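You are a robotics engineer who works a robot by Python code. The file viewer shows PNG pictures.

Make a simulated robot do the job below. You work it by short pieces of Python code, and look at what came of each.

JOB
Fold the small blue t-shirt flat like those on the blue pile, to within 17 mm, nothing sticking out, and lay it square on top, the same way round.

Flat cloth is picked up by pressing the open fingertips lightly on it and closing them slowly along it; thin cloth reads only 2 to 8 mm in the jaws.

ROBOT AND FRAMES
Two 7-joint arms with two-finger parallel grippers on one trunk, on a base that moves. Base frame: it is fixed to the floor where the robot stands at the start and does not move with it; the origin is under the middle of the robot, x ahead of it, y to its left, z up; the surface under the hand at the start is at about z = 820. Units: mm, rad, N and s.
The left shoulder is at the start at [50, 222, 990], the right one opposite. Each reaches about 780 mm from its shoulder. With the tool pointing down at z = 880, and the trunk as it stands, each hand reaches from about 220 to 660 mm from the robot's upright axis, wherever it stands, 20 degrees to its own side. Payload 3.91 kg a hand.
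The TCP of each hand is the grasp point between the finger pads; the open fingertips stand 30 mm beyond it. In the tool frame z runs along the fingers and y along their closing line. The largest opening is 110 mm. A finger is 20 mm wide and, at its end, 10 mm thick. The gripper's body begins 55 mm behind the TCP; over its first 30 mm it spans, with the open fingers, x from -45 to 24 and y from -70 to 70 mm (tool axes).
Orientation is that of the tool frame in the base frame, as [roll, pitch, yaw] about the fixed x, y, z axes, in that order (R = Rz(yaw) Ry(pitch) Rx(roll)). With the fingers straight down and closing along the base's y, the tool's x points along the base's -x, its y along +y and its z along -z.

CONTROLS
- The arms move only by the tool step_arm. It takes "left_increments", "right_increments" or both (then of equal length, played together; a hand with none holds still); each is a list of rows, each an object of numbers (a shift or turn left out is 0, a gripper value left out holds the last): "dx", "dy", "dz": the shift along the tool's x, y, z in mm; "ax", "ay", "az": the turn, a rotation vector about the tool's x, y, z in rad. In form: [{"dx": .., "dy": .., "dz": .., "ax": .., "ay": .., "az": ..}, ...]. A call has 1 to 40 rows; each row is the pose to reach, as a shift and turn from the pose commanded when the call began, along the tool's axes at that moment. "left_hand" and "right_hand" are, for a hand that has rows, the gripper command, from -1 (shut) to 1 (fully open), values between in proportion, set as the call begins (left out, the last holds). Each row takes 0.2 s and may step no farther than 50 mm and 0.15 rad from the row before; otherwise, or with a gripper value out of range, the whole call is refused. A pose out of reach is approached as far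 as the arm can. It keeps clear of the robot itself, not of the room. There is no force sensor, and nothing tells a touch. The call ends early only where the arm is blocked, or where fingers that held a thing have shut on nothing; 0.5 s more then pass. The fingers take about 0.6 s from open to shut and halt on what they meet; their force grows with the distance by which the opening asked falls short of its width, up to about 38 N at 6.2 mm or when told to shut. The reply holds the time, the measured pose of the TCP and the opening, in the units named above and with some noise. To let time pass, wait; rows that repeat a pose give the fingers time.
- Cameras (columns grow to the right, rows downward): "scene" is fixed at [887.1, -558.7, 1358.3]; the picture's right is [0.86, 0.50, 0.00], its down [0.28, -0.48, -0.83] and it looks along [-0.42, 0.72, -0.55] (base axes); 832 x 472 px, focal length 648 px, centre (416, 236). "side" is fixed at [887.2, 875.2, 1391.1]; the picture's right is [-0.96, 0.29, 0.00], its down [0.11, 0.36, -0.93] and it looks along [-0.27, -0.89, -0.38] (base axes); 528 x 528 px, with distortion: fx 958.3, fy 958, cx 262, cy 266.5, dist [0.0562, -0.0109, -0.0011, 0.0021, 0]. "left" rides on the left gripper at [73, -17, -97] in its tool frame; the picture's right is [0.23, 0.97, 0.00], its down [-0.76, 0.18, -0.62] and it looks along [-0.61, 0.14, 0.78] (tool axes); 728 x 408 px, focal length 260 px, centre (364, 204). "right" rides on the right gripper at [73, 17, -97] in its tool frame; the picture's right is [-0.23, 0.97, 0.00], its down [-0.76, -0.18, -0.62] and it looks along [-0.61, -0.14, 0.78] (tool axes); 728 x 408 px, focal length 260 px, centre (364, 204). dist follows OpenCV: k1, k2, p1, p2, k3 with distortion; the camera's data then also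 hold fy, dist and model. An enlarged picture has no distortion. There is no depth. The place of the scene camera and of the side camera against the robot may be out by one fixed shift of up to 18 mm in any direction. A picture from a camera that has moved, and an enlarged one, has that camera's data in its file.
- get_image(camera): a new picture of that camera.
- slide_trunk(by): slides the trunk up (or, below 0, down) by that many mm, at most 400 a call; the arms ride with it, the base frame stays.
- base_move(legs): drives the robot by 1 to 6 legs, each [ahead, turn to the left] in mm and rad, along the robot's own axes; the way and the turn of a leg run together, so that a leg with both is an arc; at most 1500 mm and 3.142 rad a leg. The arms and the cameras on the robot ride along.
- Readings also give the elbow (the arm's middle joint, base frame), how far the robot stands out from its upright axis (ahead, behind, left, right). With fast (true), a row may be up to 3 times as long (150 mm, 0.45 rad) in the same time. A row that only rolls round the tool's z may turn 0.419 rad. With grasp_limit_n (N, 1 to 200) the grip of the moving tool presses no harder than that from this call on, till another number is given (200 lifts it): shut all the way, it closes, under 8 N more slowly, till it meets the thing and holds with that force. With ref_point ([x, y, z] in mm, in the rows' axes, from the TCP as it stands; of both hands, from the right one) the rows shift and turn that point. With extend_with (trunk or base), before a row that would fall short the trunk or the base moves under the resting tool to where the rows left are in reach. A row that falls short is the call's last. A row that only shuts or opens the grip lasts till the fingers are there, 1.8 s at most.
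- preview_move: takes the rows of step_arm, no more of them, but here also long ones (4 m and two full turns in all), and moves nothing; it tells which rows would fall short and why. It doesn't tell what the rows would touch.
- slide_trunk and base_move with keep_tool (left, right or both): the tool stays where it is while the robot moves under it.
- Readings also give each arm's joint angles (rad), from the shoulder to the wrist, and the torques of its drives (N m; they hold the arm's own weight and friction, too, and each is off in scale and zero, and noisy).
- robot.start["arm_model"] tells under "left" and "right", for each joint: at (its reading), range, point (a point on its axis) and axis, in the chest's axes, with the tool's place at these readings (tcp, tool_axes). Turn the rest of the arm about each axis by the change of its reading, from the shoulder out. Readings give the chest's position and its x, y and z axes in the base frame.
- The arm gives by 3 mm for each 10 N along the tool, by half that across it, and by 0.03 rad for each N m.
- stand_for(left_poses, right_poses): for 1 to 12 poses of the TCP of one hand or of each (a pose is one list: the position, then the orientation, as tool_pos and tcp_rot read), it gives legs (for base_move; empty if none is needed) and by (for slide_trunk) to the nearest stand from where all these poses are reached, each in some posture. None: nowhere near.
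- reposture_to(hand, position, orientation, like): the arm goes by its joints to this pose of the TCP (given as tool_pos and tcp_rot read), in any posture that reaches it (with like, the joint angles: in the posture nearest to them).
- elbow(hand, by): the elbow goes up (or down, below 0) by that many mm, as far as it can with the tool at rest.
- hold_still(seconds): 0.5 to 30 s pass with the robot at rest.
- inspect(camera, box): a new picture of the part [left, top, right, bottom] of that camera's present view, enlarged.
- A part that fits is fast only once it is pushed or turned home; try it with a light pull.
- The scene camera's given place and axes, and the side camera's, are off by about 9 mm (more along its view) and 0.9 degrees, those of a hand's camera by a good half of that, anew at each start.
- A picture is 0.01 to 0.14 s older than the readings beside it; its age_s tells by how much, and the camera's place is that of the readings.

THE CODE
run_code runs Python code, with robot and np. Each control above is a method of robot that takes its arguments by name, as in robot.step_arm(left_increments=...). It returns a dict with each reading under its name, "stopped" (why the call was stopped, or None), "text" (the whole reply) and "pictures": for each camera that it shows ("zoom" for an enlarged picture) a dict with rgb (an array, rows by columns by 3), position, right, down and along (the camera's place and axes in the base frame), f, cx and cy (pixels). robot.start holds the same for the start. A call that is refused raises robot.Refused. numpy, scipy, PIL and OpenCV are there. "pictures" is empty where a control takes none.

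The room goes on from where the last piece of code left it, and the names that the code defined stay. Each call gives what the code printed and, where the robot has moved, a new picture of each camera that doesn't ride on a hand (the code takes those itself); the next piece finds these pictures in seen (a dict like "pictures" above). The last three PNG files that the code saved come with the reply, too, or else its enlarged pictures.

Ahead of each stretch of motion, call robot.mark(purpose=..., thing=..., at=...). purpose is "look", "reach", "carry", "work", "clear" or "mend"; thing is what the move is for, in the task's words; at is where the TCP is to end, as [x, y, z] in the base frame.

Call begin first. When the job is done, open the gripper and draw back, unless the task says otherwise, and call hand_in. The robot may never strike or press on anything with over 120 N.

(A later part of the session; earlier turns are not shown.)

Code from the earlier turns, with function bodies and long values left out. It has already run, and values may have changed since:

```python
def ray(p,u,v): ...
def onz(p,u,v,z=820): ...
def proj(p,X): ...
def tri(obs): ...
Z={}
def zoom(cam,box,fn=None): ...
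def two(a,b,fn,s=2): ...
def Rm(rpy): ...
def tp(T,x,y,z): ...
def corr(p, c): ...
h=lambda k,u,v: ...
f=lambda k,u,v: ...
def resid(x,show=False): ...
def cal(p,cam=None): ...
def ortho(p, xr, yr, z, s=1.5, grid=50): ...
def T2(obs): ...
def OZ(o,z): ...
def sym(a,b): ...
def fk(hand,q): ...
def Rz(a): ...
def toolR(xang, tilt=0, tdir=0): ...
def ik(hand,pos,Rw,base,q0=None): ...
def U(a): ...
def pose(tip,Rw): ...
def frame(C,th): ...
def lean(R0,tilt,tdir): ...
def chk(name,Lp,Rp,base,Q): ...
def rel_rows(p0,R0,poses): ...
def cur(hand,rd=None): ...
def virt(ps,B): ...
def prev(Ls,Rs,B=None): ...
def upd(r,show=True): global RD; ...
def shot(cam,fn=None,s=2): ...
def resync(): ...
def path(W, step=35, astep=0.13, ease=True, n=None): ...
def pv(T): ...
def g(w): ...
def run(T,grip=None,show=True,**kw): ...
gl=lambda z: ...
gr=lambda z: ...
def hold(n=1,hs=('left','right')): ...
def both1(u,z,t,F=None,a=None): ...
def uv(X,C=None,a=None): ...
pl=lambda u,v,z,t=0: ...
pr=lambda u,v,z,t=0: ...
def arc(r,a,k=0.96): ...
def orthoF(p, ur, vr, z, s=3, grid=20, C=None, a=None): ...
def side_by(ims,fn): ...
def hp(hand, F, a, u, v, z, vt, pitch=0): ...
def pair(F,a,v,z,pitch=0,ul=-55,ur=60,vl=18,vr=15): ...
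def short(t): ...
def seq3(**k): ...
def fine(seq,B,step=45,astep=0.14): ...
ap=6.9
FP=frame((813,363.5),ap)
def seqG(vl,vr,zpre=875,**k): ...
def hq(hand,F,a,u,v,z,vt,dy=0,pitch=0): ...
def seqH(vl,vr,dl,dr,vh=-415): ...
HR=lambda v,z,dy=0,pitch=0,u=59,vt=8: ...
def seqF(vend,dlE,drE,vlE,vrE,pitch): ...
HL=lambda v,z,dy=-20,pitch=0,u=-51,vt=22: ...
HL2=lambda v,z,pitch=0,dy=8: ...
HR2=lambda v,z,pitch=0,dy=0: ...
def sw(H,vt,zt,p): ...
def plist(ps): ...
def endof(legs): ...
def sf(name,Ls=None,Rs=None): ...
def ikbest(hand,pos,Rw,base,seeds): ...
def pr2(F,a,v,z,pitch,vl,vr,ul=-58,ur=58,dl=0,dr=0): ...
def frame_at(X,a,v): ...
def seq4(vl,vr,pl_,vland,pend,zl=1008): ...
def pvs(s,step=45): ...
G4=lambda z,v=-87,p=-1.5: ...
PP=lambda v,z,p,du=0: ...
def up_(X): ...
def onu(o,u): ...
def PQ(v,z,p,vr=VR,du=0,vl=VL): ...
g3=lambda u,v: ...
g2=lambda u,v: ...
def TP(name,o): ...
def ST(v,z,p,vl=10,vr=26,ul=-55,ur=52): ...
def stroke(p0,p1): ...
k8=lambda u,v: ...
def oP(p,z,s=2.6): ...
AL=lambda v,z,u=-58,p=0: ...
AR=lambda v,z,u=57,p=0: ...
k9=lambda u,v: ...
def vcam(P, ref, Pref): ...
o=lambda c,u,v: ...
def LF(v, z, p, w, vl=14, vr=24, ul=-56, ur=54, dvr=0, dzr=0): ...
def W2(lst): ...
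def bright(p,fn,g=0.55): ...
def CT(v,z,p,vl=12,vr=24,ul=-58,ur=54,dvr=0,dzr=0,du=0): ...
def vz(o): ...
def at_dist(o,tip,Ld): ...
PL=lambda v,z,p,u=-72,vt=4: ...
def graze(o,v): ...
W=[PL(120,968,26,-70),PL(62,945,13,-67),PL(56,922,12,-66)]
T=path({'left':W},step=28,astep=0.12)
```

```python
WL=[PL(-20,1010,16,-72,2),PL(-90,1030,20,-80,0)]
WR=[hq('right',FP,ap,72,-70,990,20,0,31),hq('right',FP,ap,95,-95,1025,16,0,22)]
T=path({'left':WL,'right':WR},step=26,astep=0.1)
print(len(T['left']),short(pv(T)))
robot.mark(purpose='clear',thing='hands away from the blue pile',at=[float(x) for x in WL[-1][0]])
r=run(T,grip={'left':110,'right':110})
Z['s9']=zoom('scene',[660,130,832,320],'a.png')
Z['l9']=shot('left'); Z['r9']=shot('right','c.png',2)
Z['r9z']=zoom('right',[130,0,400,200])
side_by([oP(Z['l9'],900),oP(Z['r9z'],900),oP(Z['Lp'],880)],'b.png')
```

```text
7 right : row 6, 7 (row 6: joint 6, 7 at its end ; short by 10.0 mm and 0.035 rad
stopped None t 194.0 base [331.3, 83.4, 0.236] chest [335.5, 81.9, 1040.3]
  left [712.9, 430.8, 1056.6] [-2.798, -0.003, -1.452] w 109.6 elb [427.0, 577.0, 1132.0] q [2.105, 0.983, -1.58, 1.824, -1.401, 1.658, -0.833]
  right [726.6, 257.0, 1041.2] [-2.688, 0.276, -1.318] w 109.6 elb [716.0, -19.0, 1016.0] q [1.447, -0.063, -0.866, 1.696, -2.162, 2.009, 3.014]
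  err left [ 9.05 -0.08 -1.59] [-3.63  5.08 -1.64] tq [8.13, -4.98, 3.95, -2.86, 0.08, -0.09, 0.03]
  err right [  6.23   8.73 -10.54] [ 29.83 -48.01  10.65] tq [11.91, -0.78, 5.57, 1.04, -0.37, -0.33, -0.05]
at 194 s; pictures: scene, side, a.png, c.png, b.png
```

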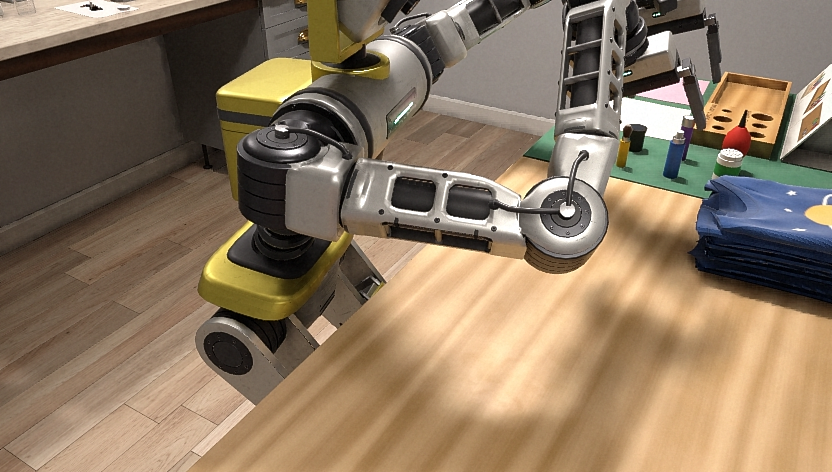

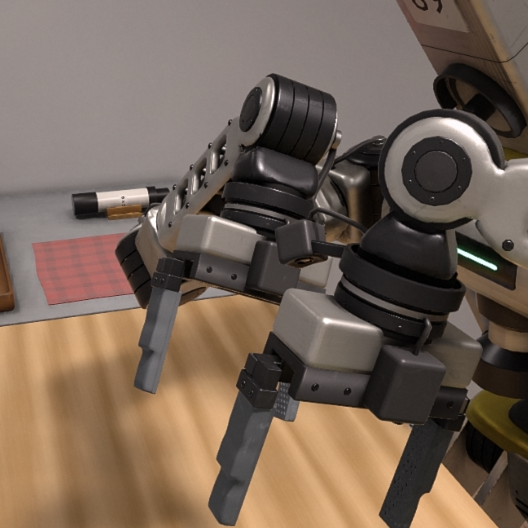

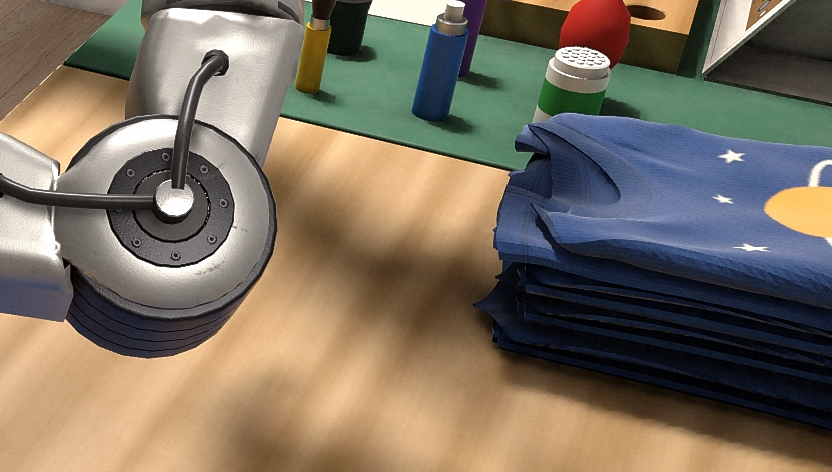

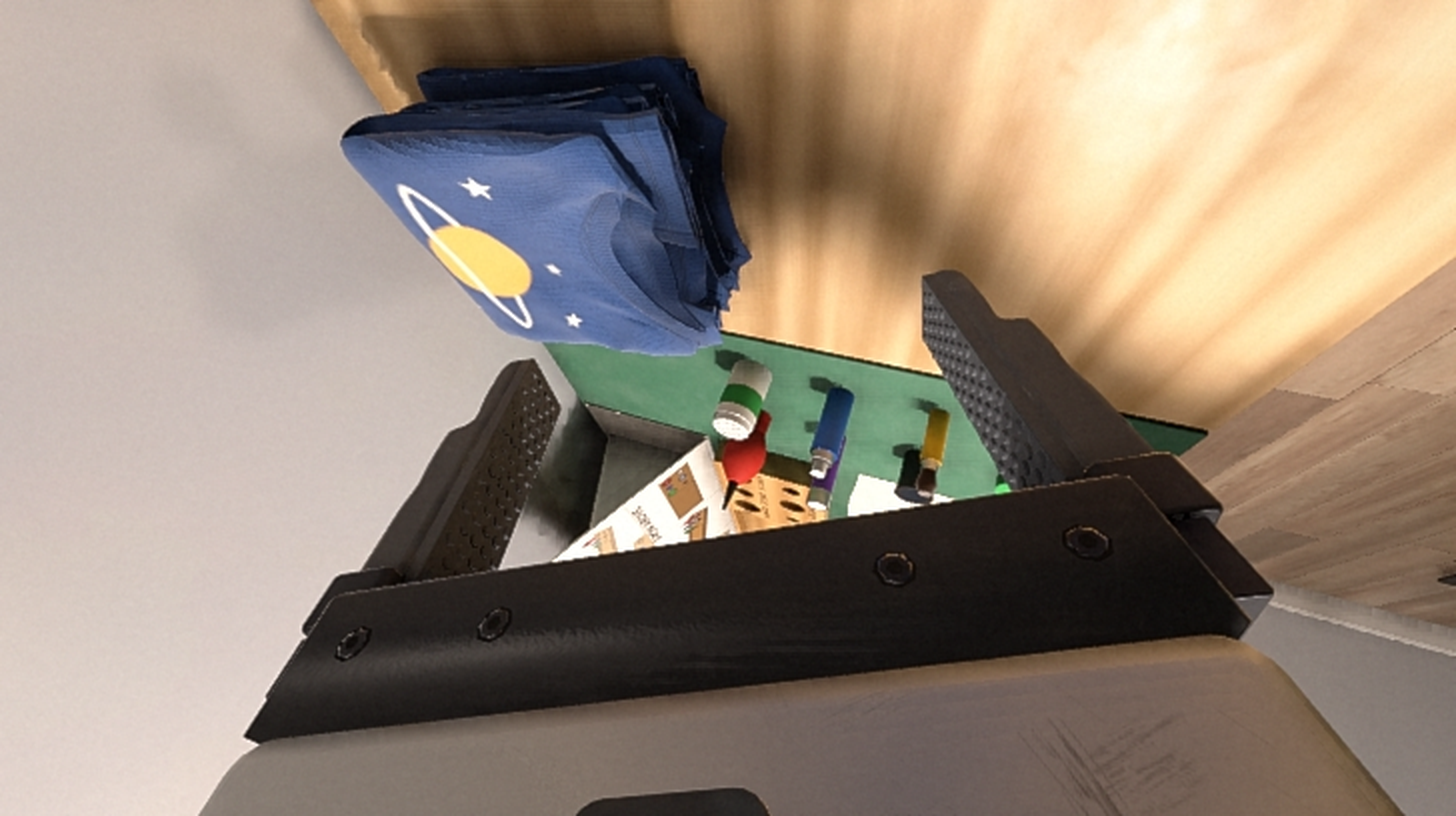

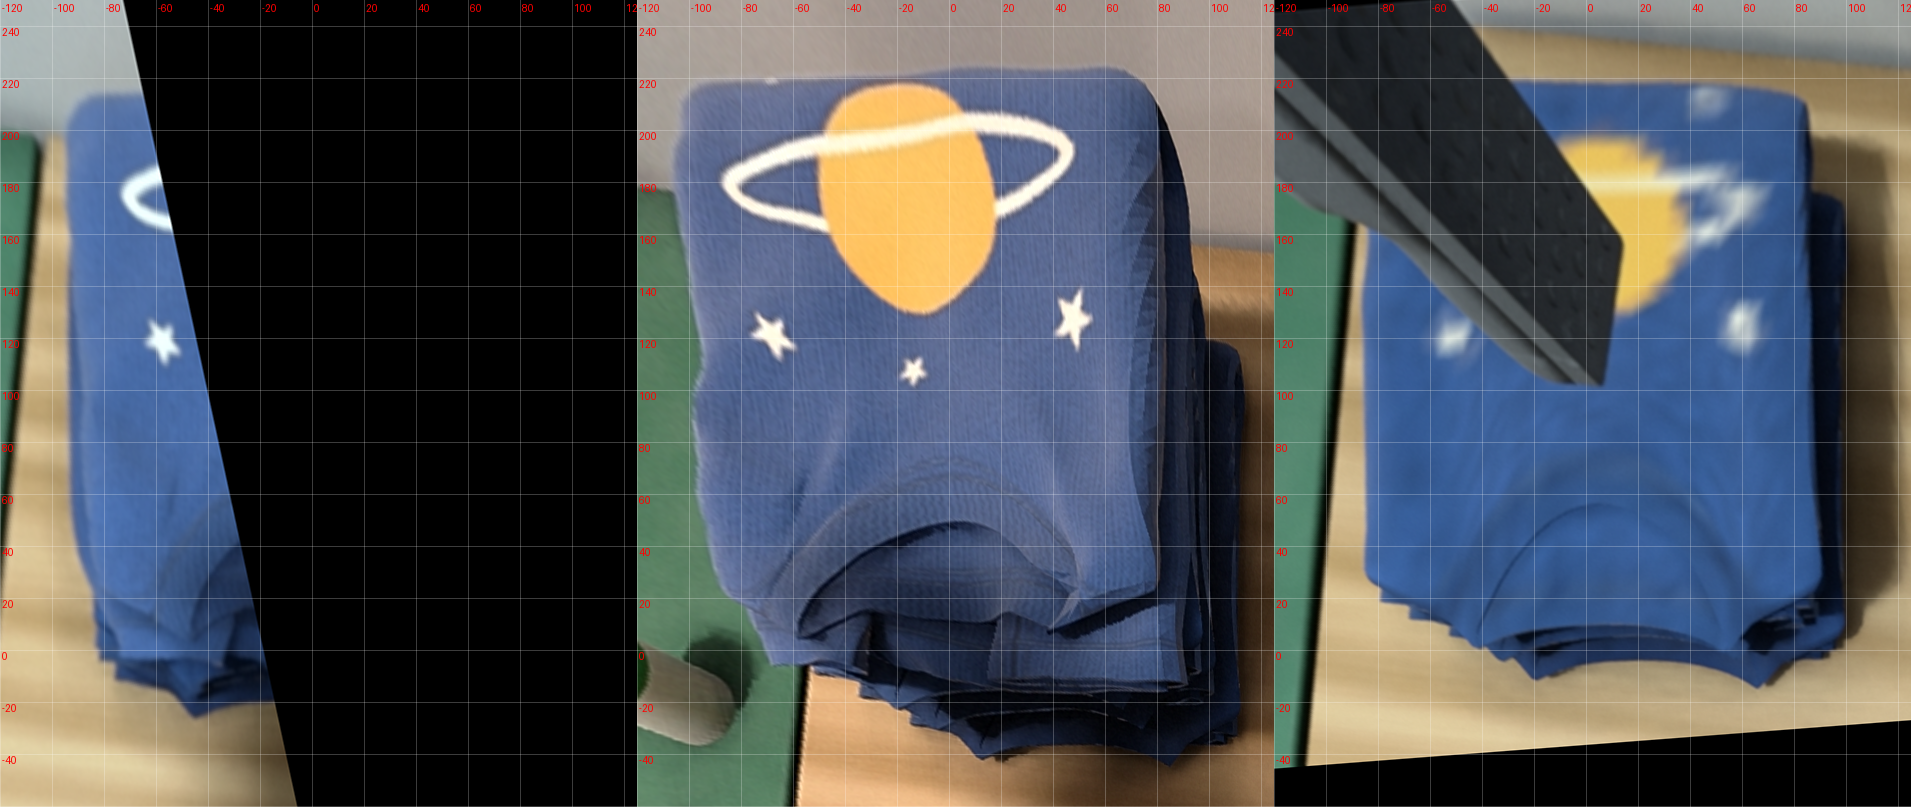

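Request:
hand_in()

```text
Handed in.
```

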